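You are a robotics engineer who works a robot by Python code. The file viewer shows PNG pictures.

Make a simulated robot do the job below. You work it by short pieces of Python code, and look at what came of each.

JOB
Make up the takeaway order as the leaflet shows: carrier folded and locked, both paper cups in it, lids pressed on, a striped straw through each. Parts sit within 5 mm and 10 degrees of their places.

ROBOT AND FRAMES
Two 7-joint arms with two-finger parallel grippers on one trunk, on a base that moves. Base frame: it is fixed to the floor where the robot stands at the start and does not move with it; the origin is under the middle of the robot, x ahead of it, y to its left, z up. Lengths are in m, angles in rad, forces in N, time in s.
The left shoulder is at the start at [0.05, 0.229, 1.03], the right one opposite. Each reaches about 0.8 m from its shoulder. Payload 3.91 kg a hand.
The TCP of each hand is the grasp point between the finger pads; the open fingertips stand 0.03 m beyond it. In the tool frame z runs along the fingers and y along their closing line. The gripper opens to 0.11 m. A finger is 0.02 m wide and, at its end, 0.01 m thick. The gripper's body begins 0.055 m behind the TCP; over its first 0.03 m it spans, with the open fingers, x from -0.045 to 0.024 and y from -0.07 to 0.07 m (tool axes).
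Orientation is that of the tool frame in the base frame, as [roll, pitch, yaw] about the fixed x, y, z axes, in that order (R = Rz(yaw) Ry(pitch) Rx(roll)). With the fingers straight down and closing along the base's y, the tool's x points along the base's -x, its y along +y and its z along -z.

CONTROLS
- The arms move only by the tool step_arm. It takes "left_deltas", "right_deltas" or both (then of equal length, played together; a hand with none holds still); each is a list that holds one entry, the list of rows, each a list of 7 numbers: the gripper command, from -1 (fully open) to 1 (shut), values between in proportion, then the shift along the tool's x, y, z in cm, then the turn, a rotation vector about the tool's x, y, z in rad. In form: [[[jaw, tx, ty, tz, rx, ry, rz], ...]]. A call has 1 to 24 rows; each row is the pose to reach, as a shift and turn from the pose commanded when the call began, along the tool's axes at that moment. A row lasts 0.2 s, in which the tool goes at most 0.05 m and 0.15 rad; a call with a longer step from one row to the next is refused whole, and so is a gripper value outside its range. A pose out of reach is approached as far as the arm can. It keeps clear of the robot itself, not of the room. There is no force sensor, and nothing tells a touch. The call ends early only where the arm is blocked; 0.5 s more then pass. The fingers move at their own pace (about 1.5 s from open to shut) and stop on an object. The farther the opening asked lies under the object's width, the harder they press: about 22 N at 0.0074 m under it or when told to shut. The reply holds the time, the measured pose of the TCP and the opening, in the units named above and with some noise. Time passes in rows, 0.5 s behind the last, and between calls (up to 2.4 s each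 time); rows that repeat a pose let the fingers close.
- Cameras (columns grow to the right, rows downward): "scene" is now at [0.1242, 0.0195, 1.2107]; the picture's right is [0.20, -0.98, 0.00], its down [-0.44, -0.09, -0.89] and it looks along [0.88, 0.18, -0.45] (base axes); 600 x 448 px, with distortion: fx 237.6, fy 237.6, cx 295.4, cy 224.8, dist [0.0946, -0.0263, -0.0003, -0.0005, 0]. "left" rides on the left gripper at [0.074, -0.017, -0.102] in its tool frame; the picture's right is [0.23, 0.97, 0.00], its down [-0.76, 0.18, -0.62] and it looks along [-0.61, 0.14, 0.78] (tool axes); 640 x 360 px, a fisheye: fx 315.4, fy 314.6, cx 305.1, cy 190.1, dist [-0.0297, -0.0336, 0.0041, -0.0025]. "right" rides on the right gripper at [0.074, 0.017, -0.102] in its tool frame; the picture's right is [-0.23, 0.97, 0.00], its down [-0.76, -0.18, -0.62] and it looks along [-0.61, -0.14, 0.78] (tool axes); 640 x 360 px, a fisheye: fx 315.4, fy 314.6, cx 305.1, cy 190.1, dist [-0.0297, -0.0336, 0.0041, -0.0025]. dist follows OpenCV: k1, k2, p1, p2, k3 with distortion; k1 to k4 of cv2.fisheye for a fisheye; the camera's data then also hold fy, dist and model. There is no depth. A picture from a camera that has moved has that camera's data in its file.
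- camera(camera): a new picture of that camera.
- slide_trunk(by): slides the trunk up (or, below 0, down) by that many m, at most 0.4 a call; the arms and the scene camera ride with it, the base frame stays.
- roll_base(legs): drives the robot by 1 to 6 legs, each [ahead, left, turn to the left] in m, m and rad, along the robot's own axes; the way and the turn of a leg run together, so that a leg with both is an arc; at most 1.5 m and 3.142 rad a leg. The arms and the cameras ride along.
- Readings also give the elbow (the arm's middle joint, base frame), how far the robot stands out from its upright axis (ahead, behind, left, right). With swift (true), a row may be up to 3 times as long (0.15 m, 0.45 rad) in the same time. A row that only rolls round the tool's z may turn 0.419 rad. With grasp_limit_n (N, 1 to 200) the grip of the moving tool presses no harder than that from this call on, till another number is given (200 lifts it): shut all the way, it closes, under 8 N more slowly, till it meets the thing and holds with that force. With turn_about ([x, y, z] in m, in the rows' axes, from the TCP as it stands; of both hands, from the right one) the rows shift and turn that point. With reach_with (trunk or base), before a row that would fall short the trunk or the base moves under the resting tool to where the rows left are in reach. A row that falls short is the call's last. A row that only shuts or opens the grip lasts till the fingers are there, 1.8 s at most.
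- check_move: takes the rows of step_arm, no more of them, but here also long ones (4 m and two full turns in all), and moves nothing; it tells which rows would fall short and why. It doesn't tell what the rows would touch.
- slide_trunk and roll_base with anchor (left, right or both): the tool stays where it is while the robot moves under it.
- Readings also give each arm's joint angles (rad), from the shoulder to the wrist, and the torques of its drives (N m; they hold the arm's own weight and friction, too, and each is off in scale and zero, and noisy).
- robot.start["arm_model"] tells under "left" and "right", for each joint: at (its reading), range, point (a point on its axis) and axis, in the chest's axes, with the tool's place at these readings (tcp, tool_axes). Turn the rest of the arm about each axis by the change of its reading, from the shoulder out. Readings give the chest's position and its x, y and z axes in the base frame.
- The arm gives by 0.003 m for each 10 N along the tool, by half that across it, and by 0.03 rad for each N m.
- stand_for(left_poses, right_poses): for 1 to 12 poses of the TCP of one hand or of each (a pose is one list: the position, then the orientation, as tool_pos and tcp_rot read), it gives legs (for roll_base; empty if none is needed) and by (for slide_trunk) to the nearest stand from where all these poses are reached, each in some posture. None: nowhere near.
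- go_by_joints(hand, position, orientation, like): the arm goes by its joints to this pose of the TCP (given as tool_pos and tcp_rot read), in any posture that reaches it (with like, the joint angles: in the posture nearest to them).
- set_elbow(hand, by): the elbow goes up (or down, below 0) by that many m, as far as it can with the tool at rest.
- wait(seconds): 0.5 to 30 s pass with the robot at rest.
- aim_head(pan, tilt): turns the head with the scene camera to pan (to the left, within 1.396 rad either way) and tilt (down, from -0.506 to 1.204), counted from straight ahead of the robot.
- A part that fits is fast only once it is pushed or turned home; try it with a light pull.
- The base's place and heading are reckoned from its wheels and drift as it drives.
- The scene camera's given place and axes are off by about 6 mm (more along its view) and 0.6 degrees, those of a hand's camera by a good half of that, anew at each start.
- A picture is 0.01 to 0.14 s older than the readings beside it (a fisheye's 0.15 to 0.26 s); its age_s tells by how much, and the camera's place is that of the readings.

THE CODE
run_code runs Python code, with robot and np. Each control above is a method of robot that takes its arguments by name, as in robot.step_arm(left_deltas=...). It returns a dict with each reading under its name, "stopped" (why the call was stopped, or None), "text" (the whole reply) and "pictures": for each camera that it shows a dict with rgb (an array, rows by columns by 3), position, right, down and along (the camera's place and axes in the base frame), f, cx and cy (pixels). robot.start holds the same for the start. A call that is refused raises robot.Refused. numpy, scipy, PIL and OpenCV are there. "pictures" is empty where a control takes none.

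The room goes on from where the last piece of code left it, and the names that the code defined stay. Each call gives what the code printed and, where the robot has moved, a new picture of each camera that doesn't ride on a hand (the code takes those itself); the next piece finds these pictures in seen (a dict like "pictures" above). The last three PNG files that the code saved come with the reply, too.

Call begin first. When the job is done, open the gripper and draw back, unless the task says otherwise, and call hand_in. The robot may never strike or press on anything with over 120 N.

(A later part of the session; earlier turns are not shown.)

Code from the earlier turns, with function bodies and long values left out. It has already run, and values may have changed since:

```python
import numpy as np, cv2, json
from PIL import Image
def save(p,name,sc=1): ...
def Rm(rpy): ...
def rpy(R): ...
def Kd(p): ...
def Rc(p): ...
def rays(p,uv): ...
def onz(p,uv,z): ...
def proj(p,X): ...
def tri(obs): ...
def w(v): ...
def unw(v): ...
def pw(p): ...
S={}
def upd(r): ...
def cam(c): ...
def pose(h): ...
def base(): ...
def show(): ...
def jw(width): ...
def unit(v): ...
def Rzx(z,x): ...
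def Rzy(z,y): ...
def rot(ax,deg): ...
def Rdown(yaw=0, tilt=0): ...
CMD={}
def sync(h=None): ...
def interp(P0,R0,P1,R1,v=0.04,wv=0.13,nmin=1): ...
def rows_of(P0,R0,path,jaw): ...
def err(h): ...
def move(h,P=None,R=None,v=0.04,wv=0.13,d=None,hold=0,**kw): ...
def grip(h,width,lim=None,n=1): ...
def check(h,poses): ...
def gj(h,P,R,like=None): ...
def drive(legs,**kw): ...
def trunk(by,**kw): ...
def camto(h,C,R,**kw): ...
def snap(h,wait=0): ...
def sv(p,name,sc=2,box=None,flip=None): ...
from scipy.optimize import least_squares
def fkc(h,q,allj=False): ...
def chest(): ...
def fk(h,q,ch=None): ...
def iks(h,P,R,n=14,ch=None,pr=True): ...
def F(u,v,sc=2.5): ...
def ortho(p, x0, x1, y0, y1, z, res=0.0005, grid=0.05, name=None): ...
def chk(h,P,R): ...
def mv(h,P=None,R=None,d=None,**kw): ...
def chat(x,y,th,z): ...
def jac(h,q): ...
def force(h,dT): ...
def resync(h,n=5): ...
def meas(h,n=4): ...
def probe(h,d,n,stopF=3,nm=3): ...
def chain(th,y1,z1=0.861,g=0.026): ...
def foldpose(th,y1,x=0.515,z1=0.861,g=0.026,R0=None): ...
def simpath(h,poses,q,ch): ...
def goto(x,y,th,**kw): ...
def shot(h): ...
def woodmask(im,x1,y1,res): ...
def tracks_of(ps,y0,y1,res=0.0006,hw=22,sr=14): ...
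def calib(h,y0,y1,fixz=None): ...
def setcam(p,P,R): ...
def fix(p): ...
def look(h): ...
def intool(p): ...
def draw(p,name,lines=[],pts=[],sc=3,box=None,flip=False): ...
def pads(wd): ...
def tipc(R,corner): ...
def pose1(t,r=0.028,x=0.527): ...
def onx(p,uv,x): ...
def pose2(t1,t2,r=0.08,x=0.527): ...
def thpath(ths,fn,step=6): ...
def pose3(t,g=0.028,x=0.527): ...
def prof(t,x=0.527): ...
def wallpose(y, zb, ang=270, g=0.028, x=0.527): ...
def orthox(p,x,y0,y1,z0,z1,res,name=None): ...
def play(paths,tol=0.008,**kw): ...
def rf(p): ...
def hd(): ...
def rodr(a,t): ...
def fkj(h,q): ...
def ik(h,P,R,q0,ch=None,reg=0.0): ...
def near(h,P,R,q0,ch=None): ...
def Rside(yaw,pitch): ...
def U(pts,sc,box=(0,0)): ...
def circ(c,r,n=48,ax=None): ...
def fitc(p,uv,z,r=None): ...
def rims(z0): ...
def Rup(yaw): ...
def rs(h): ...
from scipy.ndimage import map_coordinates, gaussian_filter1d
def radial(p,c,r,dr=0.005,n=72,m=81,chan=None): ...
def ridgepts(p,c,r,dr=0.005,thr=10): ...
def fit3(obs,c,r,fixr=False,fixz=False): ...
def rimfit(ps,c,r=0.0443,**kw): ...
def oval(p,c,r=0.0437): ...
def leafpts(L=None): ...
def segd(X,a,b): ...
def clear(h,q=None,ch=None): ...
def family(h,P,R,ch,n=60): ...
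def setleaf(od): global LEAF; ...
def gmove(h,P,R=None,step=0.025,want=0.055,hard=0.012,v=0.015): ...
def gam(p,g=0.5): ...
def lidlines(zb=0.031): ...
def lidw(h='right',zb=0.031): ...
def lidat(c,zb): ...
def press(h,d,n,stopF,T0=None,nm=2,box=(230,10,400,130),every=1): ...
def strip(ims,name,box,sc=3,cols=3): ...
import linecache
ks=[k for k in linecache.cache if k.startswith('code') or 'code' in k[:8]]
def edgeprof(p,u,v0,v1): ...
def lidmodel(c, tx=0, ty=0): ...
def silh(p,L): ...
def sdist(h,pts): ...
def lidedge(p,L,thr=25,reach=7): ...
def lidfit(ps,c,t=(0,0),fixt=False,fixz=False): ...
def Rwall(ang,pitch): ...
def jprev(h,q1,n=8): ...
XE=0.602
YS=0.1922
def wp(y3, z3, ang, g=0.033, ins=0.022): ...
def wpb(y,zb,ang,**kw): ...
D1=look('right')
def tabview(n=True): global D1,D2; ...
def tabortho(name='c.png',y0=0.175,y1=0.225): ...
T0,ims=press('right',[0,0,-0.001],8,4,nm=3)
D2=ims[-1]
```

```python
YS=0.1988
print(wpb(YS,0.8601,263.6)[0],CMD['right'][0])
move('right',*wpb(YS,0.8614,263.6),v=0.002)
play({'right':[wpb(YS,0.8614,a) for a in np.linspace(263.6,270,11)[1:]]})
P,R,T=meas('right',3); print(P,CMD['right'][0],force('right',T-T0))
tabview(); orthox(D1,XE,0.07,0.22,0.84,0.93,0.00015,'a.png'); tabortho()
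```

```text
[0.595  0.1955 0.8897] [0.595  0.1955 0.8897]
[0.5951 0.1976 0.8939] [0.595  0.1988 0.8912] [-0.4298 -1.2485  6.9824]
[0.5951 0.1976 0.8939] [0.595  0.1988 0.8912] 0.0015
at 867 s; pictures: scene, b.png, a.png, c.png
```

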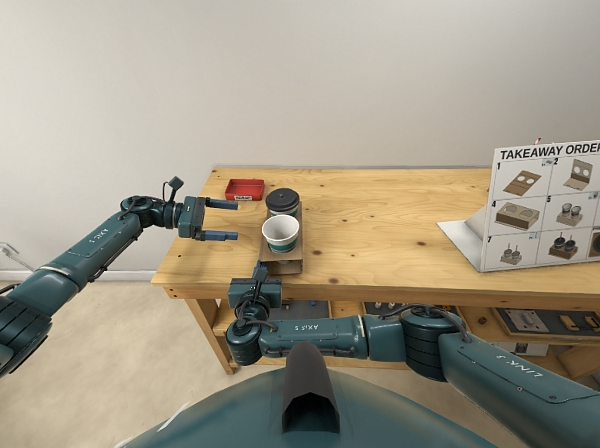

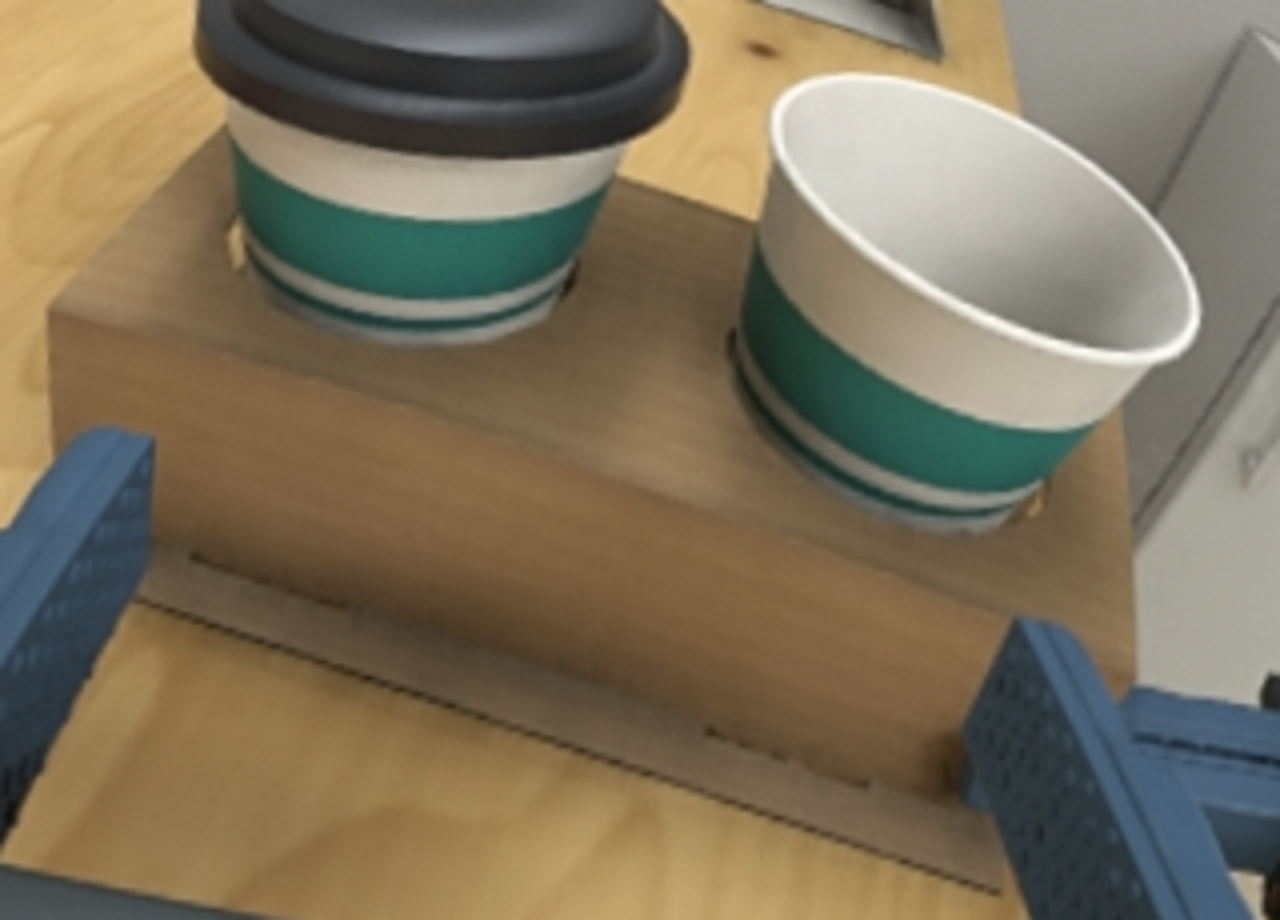

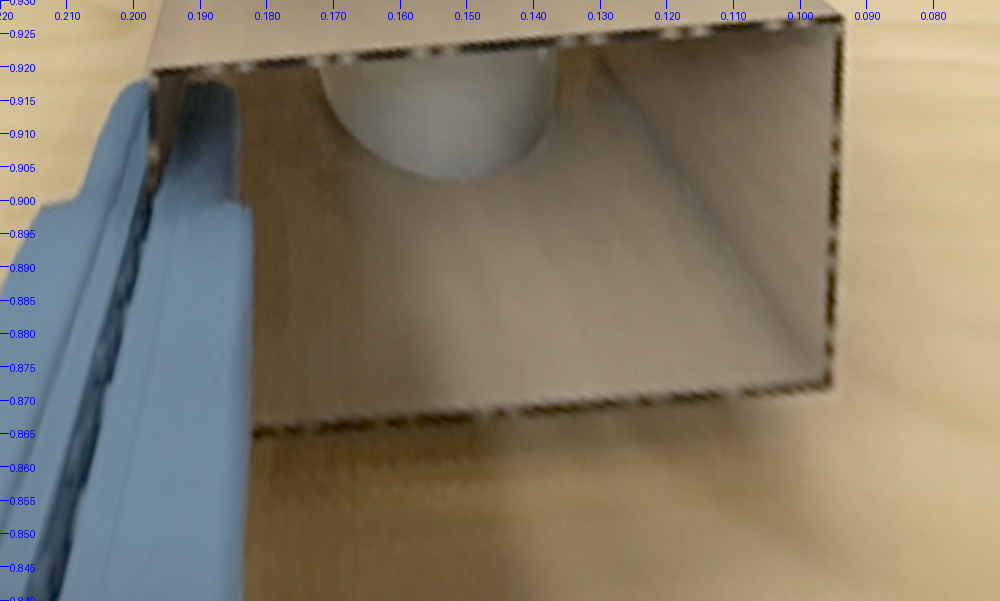

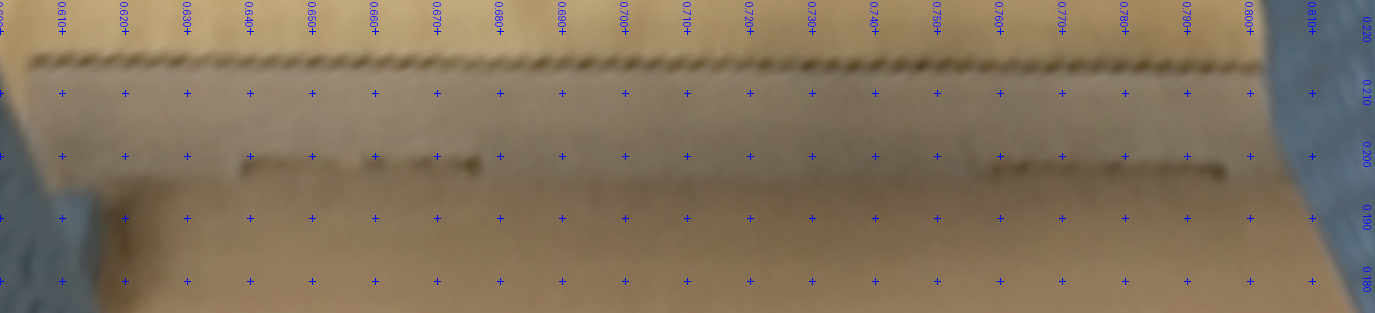

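```python
play({'right':[wpb(YS,0.8614,a) for a in np.linspace(270,264.5,9)[1:]]})
P,R,T=meas('right',3); print(P,CMD['right'][0],force('right',T-T0))
ims=[look('left')]; imr=[look('right')]
for dz in (0.002,0.002,0.003):
    move('right',d=[0,0,dz],v=0.001); P,R,T=meas('right',3); print(P,CMD['right'][0],force('right',T-T0)); ims.append(look('left')); imr.append(look('right'))
strip(ims,'b.png',(185,120,425,230),sc=3,cols=2)
orthox(imr[0],XE,0.07,0.22,0.84,0.94,0.00015,'a.png'); orthox(imr[-1],XE,0.07,0.22,0.84,0.94,0.00015,'c.png');
```

```text
[0.5953 0.1951 0.8919] [0.595  0.1959 0.891 ] [0.297  0.089  2.4763]
[0.5958 0.1961 0.8935] [0.595  0.1959 0.893 ] [-0.3148 -0.1816 -0.5998]
[0.5959 0.1961 0.8945] [0.595  0.1959 0.895 ] [-0.3455 -0.2782 -0.3381]
[0.5958 0.1962 0.8958] [0.595  0.1959 0.898 ] [ 0.2575  0.3924 -0.7828]
at 881 s; pictures: scene, b.png, a.png, c.png
```

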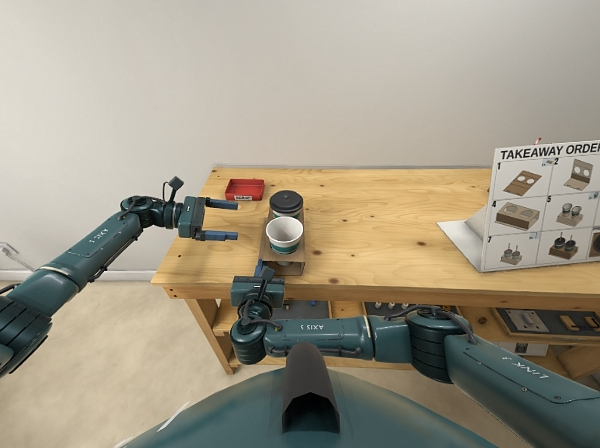

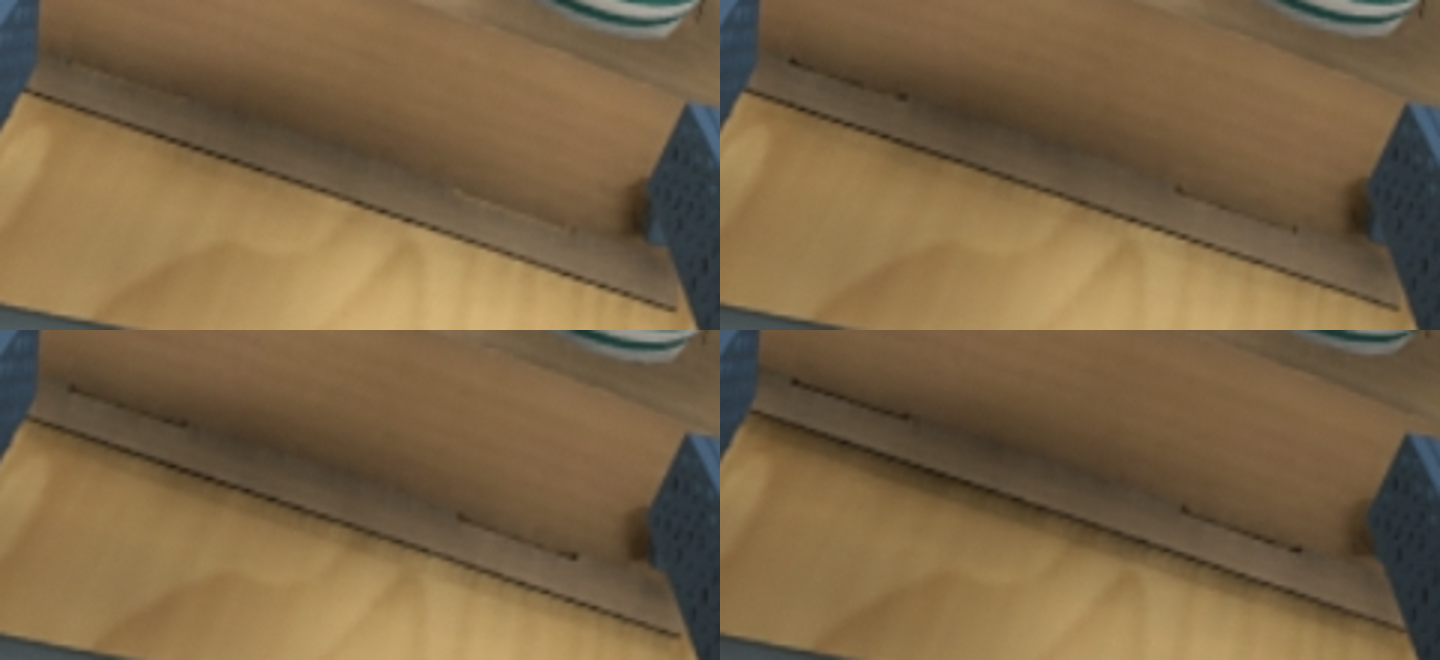

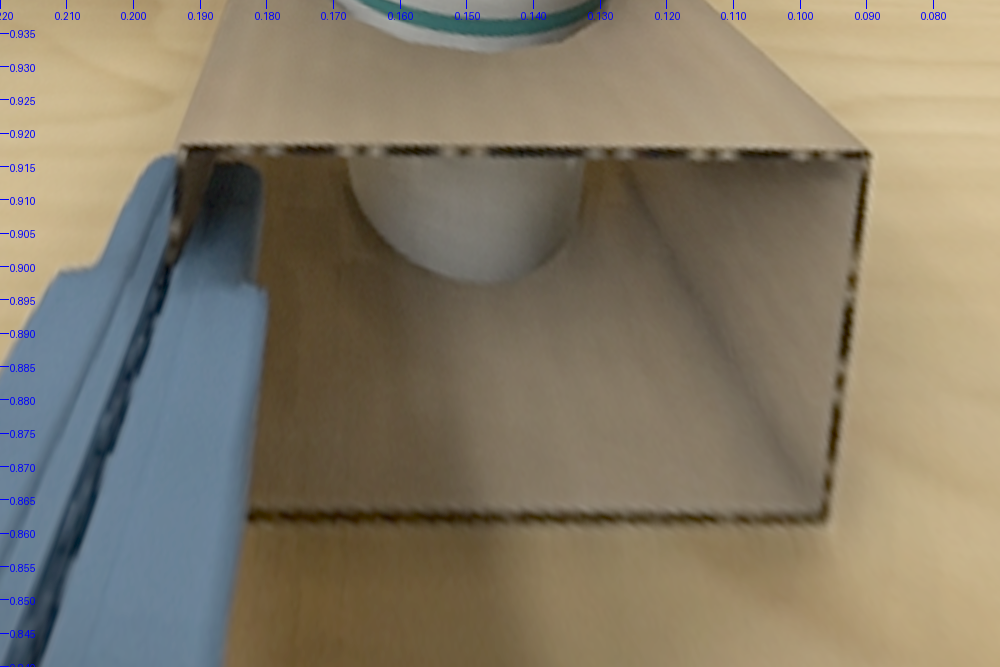

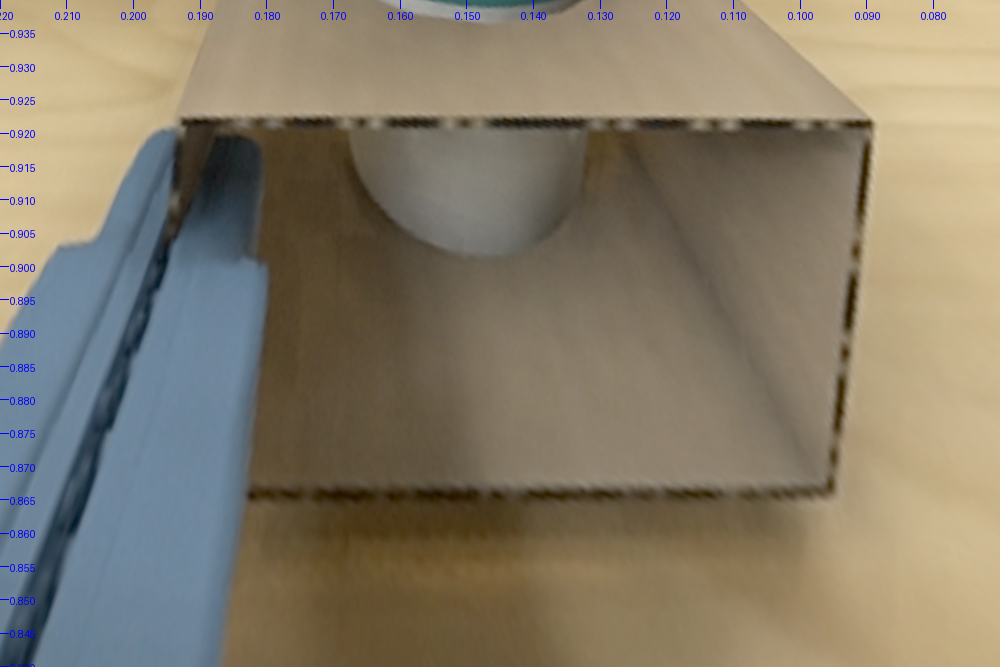

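```python
move('right',*wpb(YS,0.8626,264.0),v=0.001)
grip('right',0.016)
upd(robot.wait(seconds=1))
move('right',d=[-0.045,0,0.004],v=0.015)
upd(robot.wait(seconds=0.5)); tabview(); orthox(D1,XE,0.07,0.22,0.84,0.94,0.00015,'a.png'); tabortho()
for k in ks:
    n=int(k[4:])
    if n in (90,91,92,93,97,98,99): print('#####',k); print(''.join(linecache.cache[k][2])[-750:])
```

```text
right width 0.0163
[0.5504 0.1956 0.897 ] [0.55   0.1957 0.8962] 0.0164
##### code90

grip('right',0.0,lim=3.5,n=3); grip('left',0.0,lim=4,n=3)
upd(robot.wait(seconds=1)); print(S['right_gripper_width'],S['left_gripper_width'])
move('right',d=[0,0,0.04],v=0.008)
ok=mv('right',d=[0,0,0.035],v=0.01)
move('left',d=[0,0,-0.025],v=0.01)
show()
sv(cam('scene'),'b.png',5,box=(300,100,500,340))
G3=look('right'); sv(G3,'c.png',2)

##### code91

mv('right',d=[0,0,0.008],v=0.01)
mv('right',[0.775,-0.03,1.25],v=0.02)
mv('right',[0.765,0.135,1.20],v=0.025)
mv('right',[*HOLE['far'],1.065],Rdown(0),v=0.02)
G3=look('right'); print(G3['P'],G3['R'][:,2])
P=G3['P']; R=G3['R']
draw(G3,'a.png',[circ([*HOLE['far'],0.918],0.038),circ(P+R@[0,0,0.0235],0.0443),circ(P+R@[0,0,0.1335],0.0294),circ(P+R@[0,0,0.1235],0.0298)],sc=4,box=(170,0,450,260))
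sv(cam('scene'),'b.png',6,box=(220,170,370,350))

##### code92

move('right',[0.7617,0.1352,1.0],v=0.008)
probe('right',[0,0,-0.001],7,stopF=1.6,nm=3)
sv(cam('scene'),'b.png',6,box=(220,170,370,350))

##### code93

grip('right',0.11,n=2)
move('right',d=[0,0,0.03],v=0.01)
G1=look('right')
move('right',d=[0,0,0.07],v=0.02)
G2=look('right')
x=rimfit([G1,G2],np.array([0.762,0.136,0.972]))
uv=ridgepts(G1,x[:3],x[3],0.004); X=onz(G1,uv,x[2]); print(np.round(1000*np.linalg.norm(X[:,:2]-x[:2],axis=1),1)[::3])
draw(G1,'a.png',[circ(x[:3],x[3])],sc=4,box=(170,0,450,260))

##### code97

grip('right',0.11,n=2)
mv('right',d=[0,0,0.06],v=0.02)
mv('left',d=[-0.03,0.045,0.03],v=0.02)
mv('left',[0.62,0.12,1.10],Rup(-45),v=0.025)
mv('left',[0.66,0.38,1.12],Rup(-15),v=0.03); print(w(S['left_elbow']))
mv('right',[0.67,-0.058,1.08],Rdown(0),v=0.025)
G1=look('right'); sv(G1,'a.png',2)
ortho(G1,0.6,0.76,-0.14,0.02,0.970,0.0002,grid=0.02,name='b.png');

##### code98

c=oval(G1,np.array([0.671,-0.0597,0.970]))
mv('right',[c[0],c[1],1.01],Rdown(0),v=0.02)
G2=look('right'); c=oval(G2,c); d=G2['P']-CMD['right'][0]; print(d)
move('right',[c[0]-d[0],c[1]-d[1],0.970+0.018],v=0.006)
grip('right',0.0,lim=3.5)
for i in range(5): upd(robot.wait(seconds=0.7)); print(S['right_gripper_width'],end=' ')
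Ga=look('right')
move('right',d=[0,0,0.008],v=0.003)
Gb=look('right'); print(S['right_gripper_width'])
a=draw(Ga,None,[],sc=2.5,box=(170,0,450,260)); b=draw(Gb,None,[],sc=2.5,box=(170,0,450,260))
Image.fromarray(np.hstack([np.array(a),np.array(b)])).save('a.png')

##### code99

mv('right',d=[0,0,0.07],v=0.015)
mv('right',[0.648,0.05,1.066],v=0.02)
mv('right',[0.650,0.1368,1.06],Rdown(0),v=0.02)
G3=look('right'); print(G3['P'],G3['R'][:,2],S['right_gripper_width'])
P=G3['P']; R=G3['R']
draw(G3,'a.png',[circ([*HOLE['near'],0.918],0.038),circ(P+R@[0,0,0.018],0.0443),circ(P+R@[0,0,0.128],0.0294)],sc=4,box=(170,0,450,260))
at 887 s; pictures: scene, b.png, a.png, c.png
```

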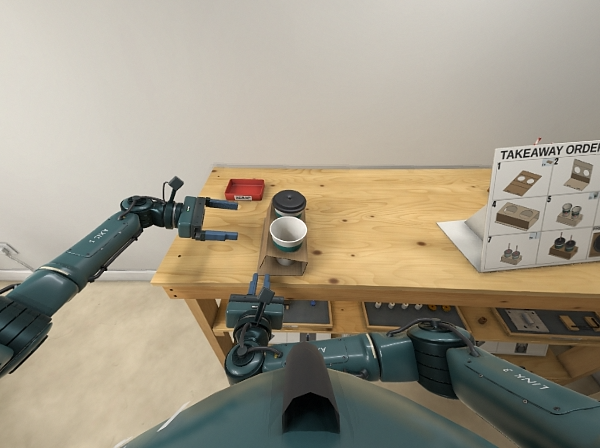

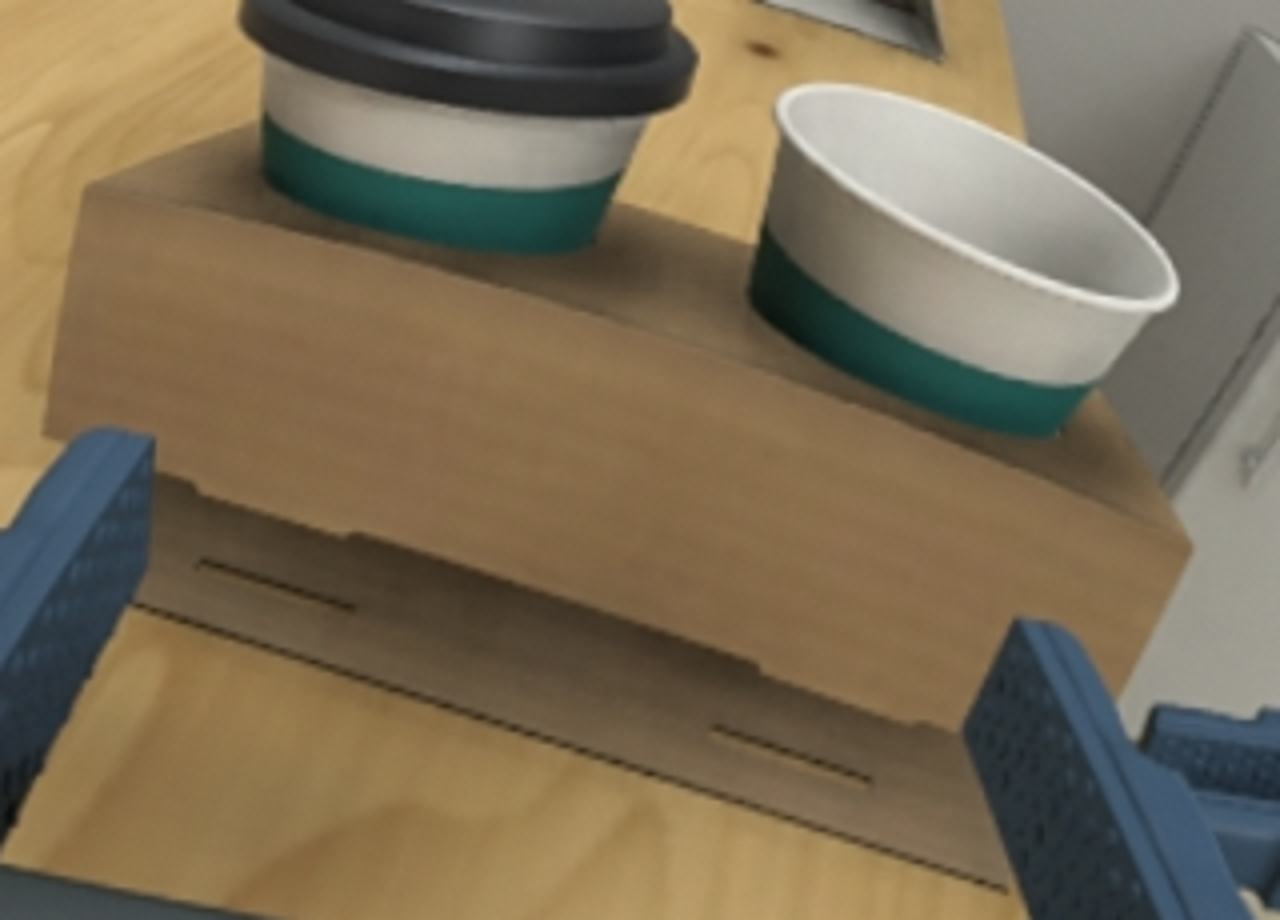

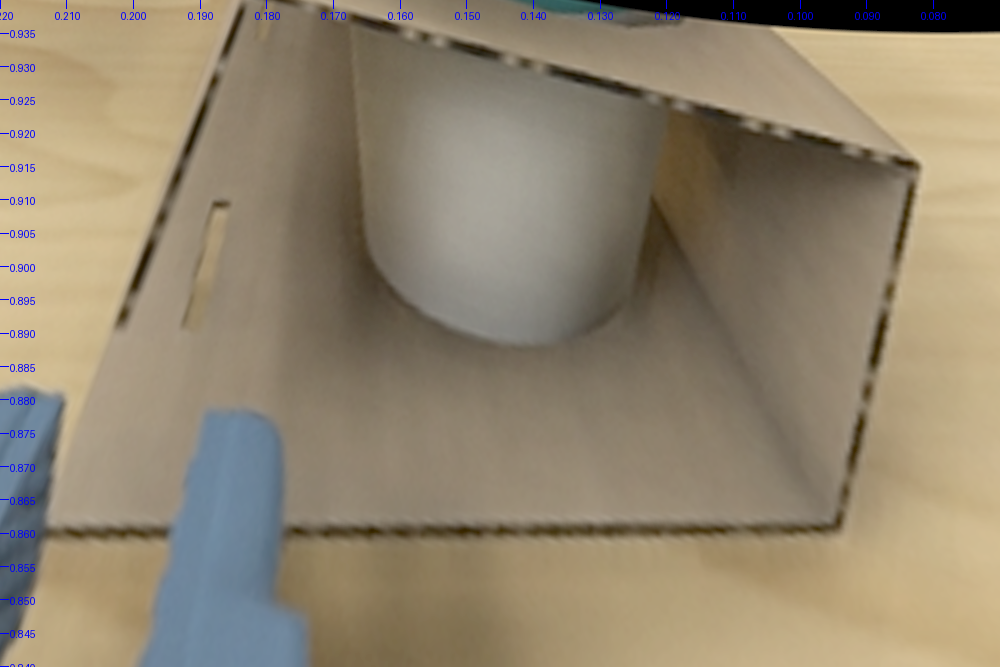

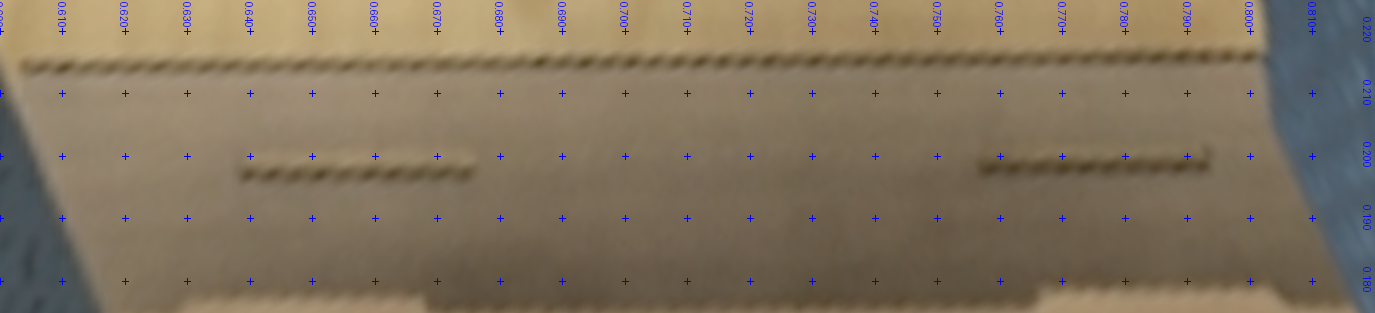

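```python
QV=[1.73,0.59,-1.61,1.66,1.71,-1.6,1.07]; QF=[0.56,0.61,-0.64,2.18,0.02,-1.27,-2.13]
def to_down():
    assert mv('right',[0.52,0.15,0.93],Rwall(265,15),v=0.025)
    assert mv('right',[0.54,0.0,1.03],Rwall(265,20),v=0.03)
    assert mv('right',[0.66,-0.06,1.10],Rwall(260,20),v=0.03)
    jprev('right',near('right',[0.61,-0.04,1.11],Rdown(0),QV),4)
    gj('right',[0.61,-0.04,1.11],Rdown(0),QV)
to_down()
grip('right',0.11)
goto(0.22,base()[1],0.0)
mv('right',[0.73,0.125,1.075],Rdown(0),v=0.03)
show(); upd(robot.wait(seconds=0.5))
G1=look('right'); sv(G1,'a.png',2); D2=look('left'); sv(D2,'b.png',2)
```

```text
like [ 1.84  0.62 -1.7   1.63  1.79 -1.58  1.01] err 0.000 margin 0.42 elbow [ 0.43 -0.28  1.29]
  tip [ 0.69 -0.06  1.09] cam [ 0.59 -0.08  1.2 ] wrist [ 0.48 -0.07  1.16] elb [ 0.37 -0.35  1.13]
  tip [ 0.69 -0.06  1.04] cam [ 0.62 -0.12  1.15] wrist [ 0.53 -0.06  1.19] elb [ 0.4  -0.33  1.17]
  tip [ 0.66 -0.05  1.03] cam [ 0.57 -0.11  1.14] wrist [ 0.58 -0.04  1.24] elb [ 0.43 -0.31  1.23]
  tip [ 0.61 -0.04  1.08] cam [ 0.54 -0.04  1.21] wrist [ 0.61 -0.04  1.3 ] elb [ 0.43 -0.28  1.29]
right width 0.1098
base [ 0.2166  0.1042 -0.002 ]
left [0.7976 0.2901 0.9651] z [ 0.1596 -0.9519 -0.2617] y [-0.9862 -0.1655  0.0004] w 0.1099 elb [0.4703 0.4943 1.0476] q [ 0.82  0.59 -0.72  0.96 -0.95  1.26 -1.57]
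right [0.732  0.1257 1.0751] z [ 0.001  -0.0006 -1.    ] y [-0.0016  1.     -0.0006] w 0.1098 elb [ 0.5716 -0.1336  1.251 ] q [ 1.67  0.09 -1.57  1.18  1.66 -1.62  1.09]
base [ 0.2171  0.1042 -0.002 ] chest [0.216 0.107 1.22 ] t 900.1 out [0.652, 0.295, 0.461, 0.298]
at 902 s; pictures: scene, a.png, b.png
```

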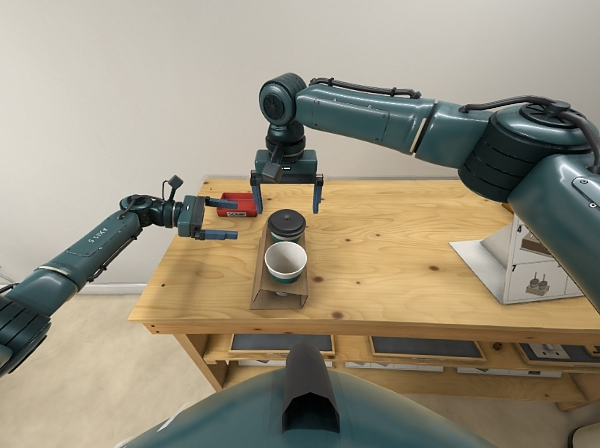

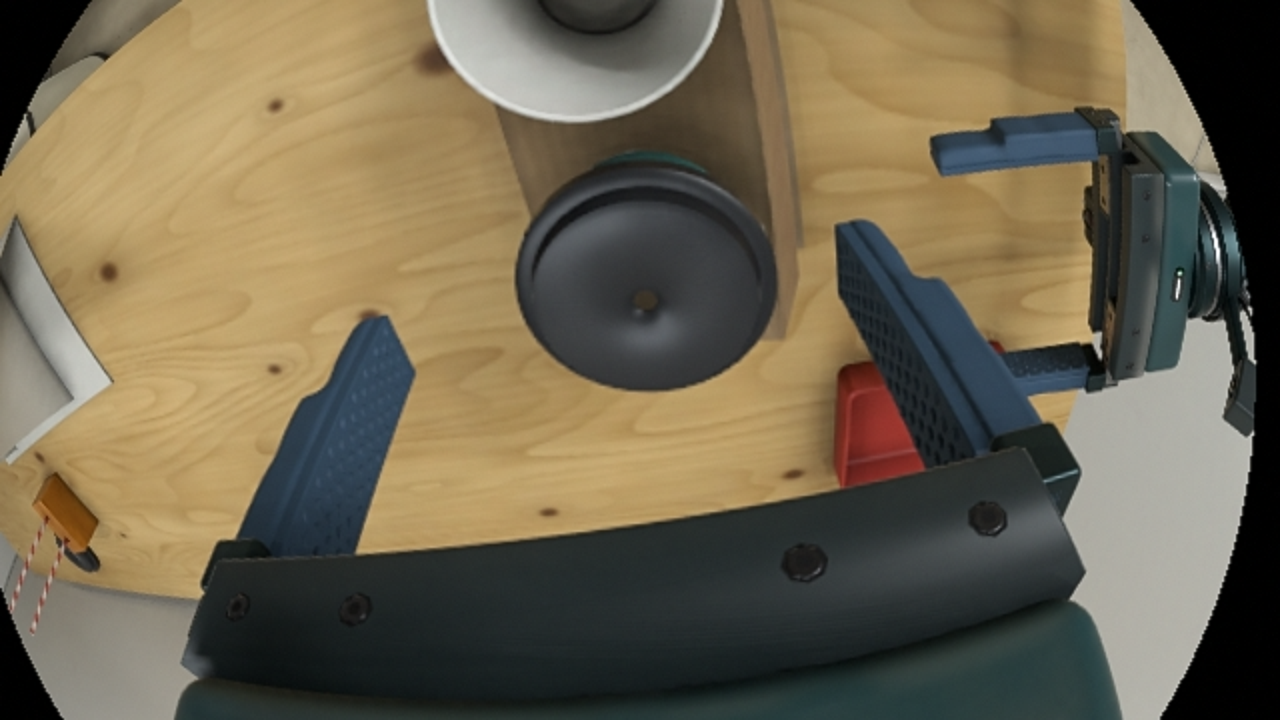

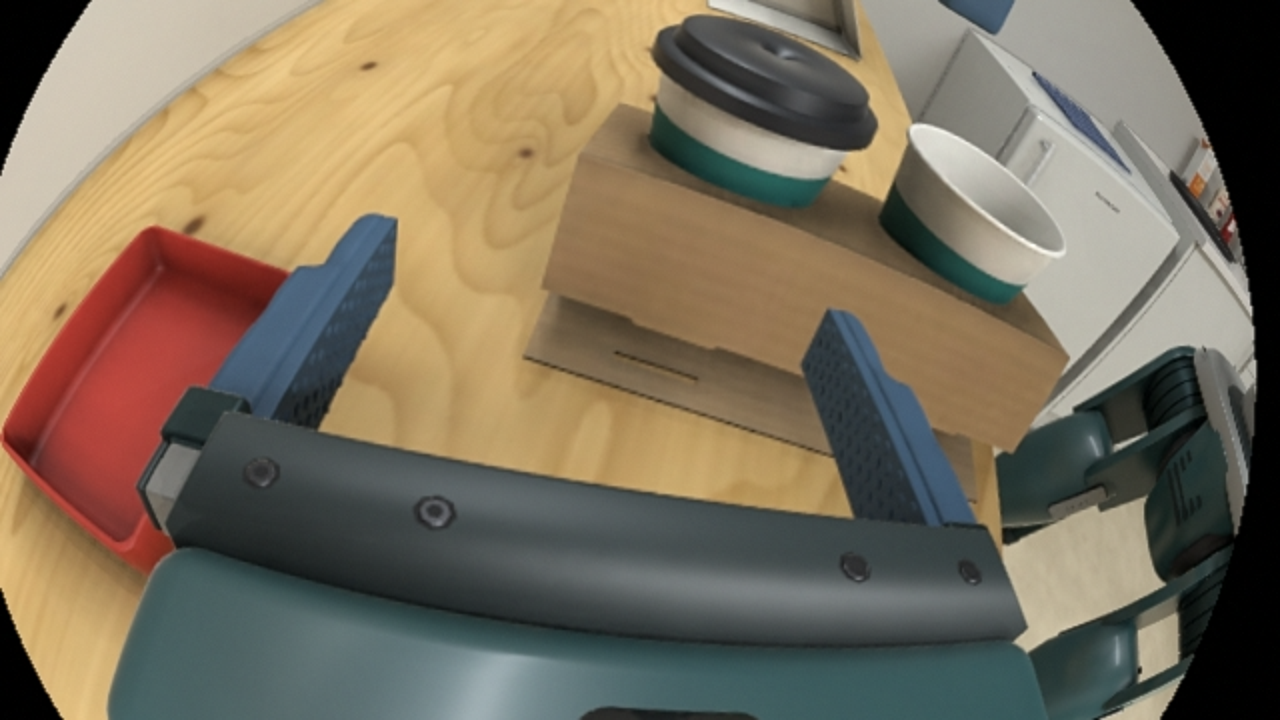

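```python
a=lidfit([G1,D2],[0.777,0.135,0.971])
a=lidfit([G1,D2],a[:3],a[3:])
draw(G1,'a.png',lidmodel(a[:3],*a[3:]),sc=5,box=(230,60,420,220))
draw(D2,'b.png',lidmodel(a[:3],*a[3:]),sc=6,box=(300,0,470,120))
```

```text
lid [0.772  0.1284 0.9696] tilt [ 3.1686 -0.6776] res 0.30 [75, 48]
lid [0.772  0.1284 0.9697] tilt [ 3.1124 -0.6875] res 0.28 [77, 47]
at 902 s; pictures: a.png, b.png
```

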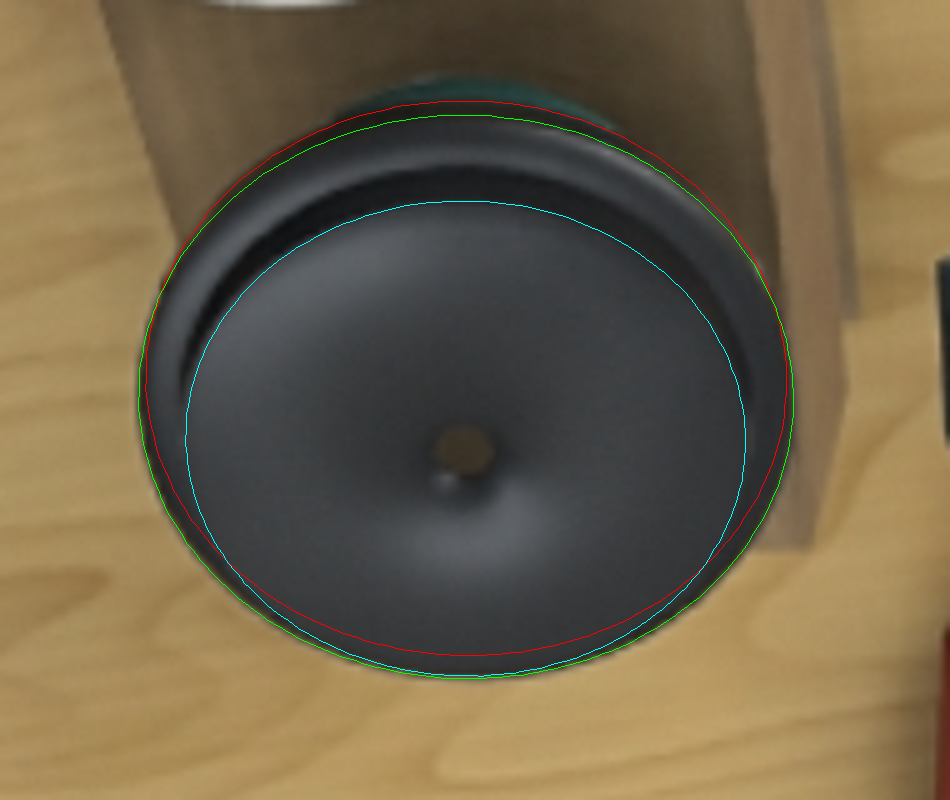

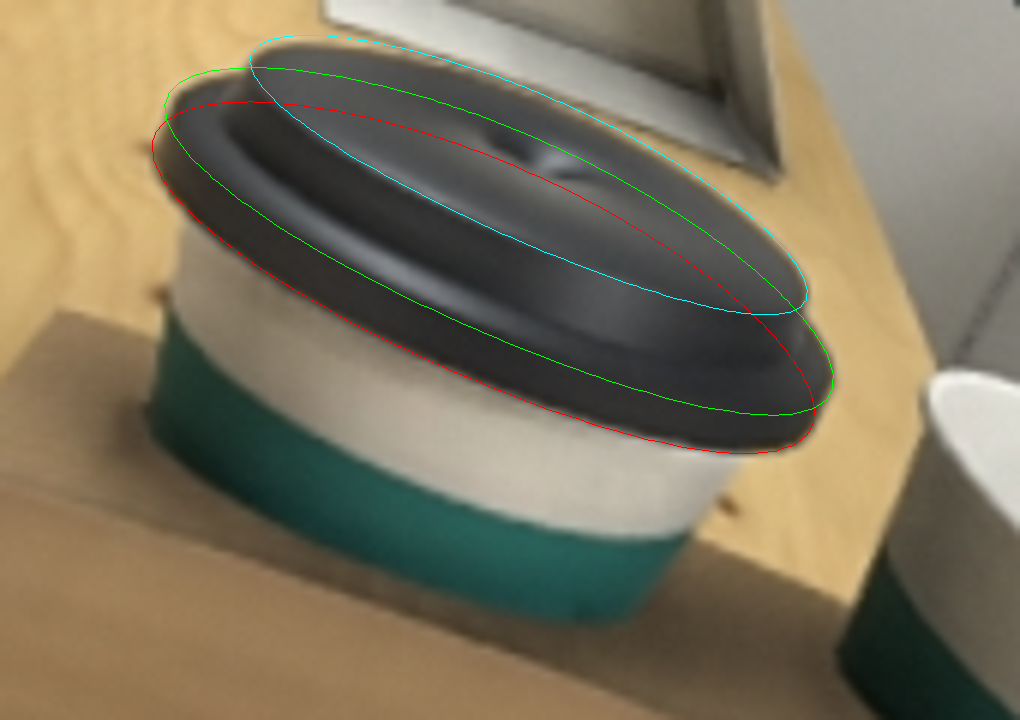

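```python
Rt=rot([1,0,0],2.5)@Rdown(0)
c=a[:3].copy()
mv('left',[0.74,0.295,0.965],Rside(-80,5),v=0.02)
mv('right',c-Rt@[0,0,0.06],Rt,v=0.02)
upd(robot.wait(seconds=0.5)); G2=look('right'); d=G2['P']-CMD['right'][0]; print(d)
a2=lidfit([G2],a[:3],a[3:],fixt=True,fixz=True)
move('right',a2[:3]-Rt@[0,0,0.029]-d*[1,1,0],Rt,v=0.008)
grip('right',0.0,lim=5)
upd(robot.wait(seconds=1)); print(S['right_gripper_width'])
A=look('left')
move('right',d=[0,0,0.010],v=0.002); upd(robot.wait(seconds=0.5))
B=look('left'); strip([A,B],'b.png',(230,0,430,150),sc=3,cols=2)
G3=look('right'); draw(G3,'a.png',lidw(zb=0.029),sc=3,box=(170,0,450,250))
```

```text
[ 0.0004  0.0009 -0.0001]
lid [0.7716 0.1292 0.9697] tilt [ 3.1134 -0.688 ] res 0.24 [112]
right width 0.096
0.096
at 912 s; pictures: scene, b.png, a.png
```

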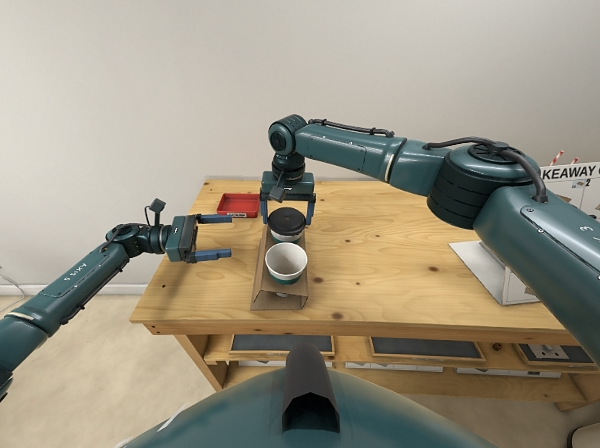

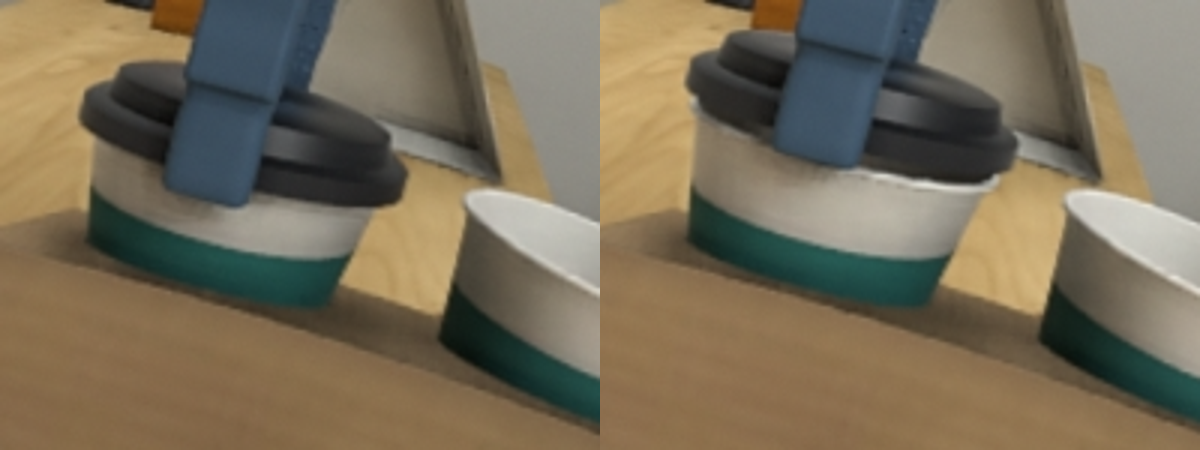

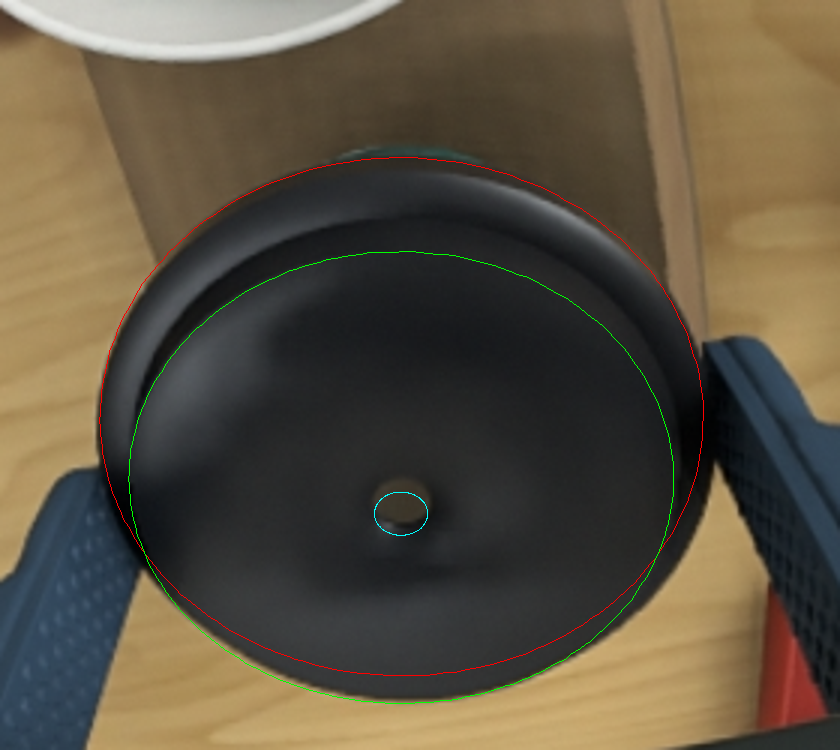

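```python
mv('right',d=[0,0,0.04],v=0.015)
mv('right',[0.74,-0.17,1.05],Rdown(0),v=0.035)
mv('right',[0.74,-0.17,0.90],v=0.03); print(w(S['right_elbow']),clear('right'))
move('right',[0.74,-0.17,0.8908],v=0.003)
grip('right',0.11)
mv('right',[0.74,-0.17,1.05],v=0.03)
LID1=np.array([0.74,-0.17])
mv('right',[0.64,0.125,1.06],v=0.035); upd(robot.wait(seconds=0.5))
G1=look('right'); sv(G1,'a.png',2); D2=look('left'); sv(D2,'b.png',2); show()
```

```text
[ 0.4972 -0.3255  1.1772] 0.0968500803246894
right width 0.1099
left [0.7407 0.2954 0.9658] z [ 0.1765 -0.9803 -0.0886] y [-0.9841 -0.1774  0.0025] w 0.1099 elb [0.4117 0.5214 1.0296] q [ 0.56  0.68 -0.6   1.2  -0.79  1.2  -1.65]
right [0.6401 0.1269 1.0606] z [-0.003   0.0036 -1.    ] y [-0.0046  1.      0.0036] w 0.1099 elb [ 0.5736 -0.1672  1.2448] q [ 1.62  0.21 -1.56  1.62  1.62 -1.58  1.4 ]
base [ 0.2171  0.1042 -0.002 ] chest [0.2169 0.1075 1.2293] t 924.3 out [0.594, 0.295, 0.486, 0.325]
at 924 s; pictures: scene, a.png, b.png
```

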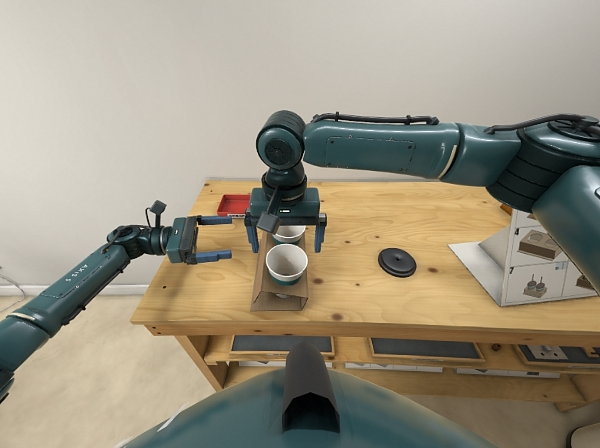

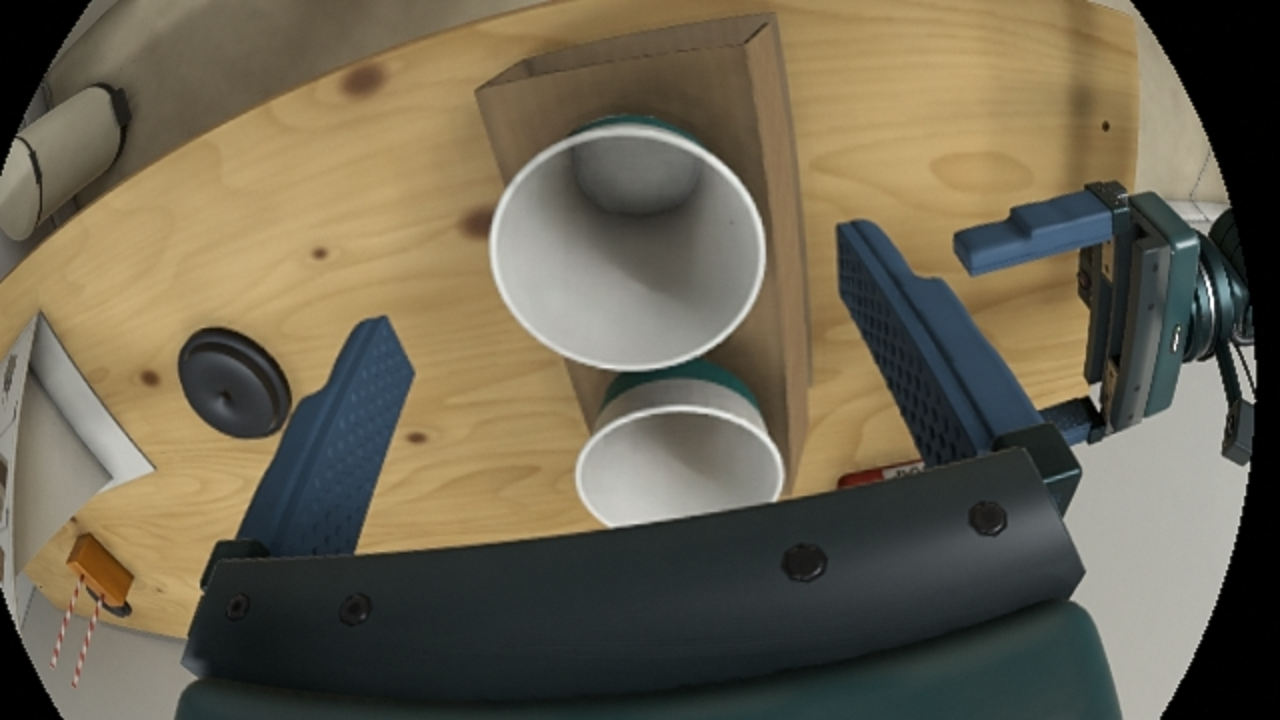

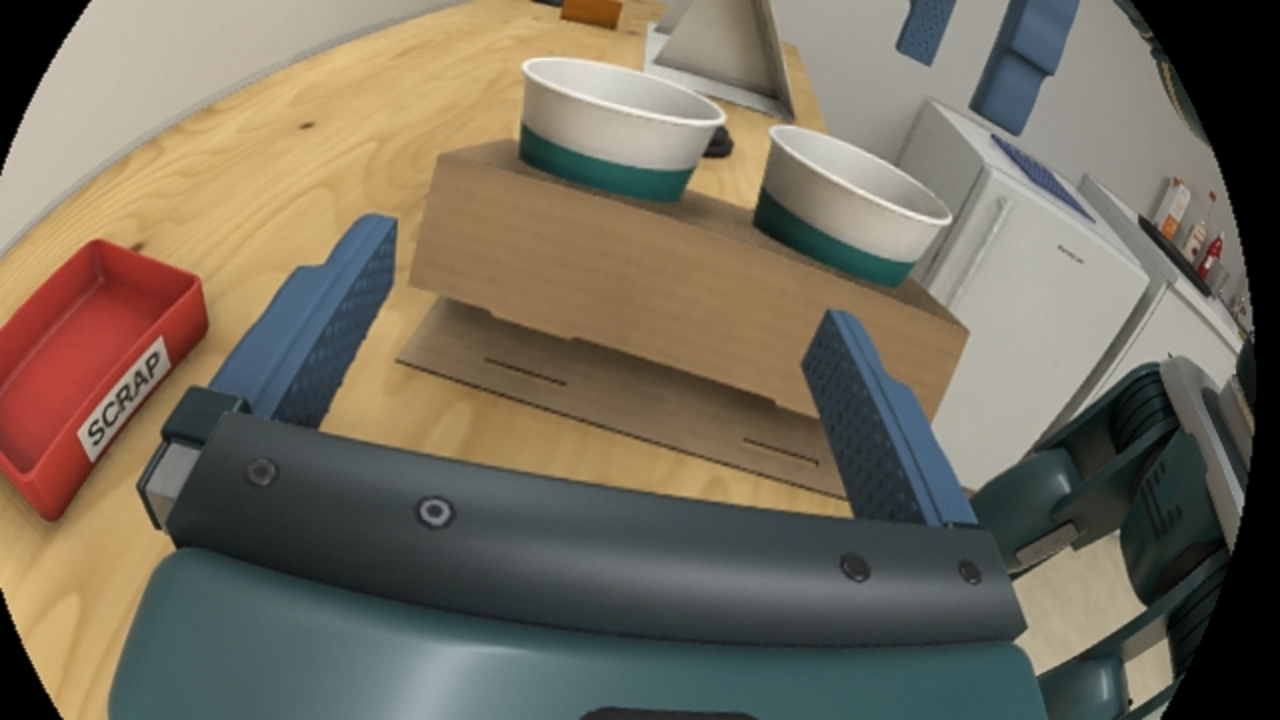

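```python
def rimmodel(a,r=0.0443,n=90):
    R=rot([1,0,0],a[3])@rot([0,1,0],a[4]); return np.array(a[:3])+circ([0,0,0],r,n)@R.T
def ridge2(p,X,reach,thr=8):
    uv=proj(p,X)[:-1]; g=p['rgb'].astype(float).min(2); out=[]
    for i,u in enumerate(uv):
        t=uv[(i+1)%len(uv)]-uv[i-1]; n=unit(np.array([t[1],-t[0]])); s=np.arange(-reach-3,reach+3.01,0.2); Q=u+s[:,None]*n
        if Q.min()<1 or Q[:,0].max()>638 or Q[:,1].max()>358: continue
        v=gaussian_filter1d(map_coordinates(g,[Q[:,1],Q[:,0]],order=3),1.5); k=15
        sc=v[k:-k]-np.maximum(v[:-2*k],v[2*k:]); j=sc.argmax()
        if sc[j]>thr and v[j+k]>150: out.append(Q[j+k])
    return np.array(out)
def pdist(C,pts):
    A=C[:-1]; B=C[1:]; AB=B-A; out=[]
    for q in pts:
        t=np.clip(((q-A)*AB).sum(1)/(AB**2).sum(1),0,1); D=q-(A+t[:,None]*AB); dd=np.linalg.norm(D,axis=1); j=dd.argmin()
        out.append(dd[j]*np.sign(AB[j,0]*D[j,1]-AB[j,1]*D[j,0]))
    return np.array(out)
def rimfit2(ps,a,reaches=(10,6,3,2)):
    a=np.array(a,float)
    for reach in reaches:
        E=[ridge2(p,rimmodel(a),reach) for p in ps]; a0=a.copy()
        f=lambda x:np.concatenate([pdist(proj(p,rimmodel(x)),e) for p,e in zip(ps,E) if len(e)]+[(x[3:]-a0[3:])*0.02])
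        s=least_squares(f,a,loss='soft_l1',f_scale=0.3,x_scale=[.001,.001,.001,1,1],jac=lambda x:np.array([(f(x+d)-f(x-d))/2/d.sum() for d in np.diag([1e-4,1e-4,1e-4,.1,.1])]).T); a=s.x
    print('rim',a[:3],'tilt',a[3:],'res %.2f'%np.median(np.abs(s.fun)),[len(e) for e in E]); return a
an=rimfit2([G1,D2],[0.655,0.128,0.975,6,0]); af=rimfit2([G1,D2],[0.772,0.129,0.975,4,0])
draw(G1,'a.png',[rimmodel(an),rimmodel(af)],sc=4,box=(220,40,420,280))
draw(D2,'b.png',[rimmodel(an),rimmodel(af)],sc=5,box=(240,10,490,150))
```

```text
rim [0.6592 0.1271 0.9748] tilt [ 4.6222 -0.016 ] res 0.19 [90, 78]
rim [0.7701 0.1275 0.9746] tilt [ 5.0748 -0.2059] res 0.18 [62, 78]
at 924 s; pictures: a.png, b.png
```

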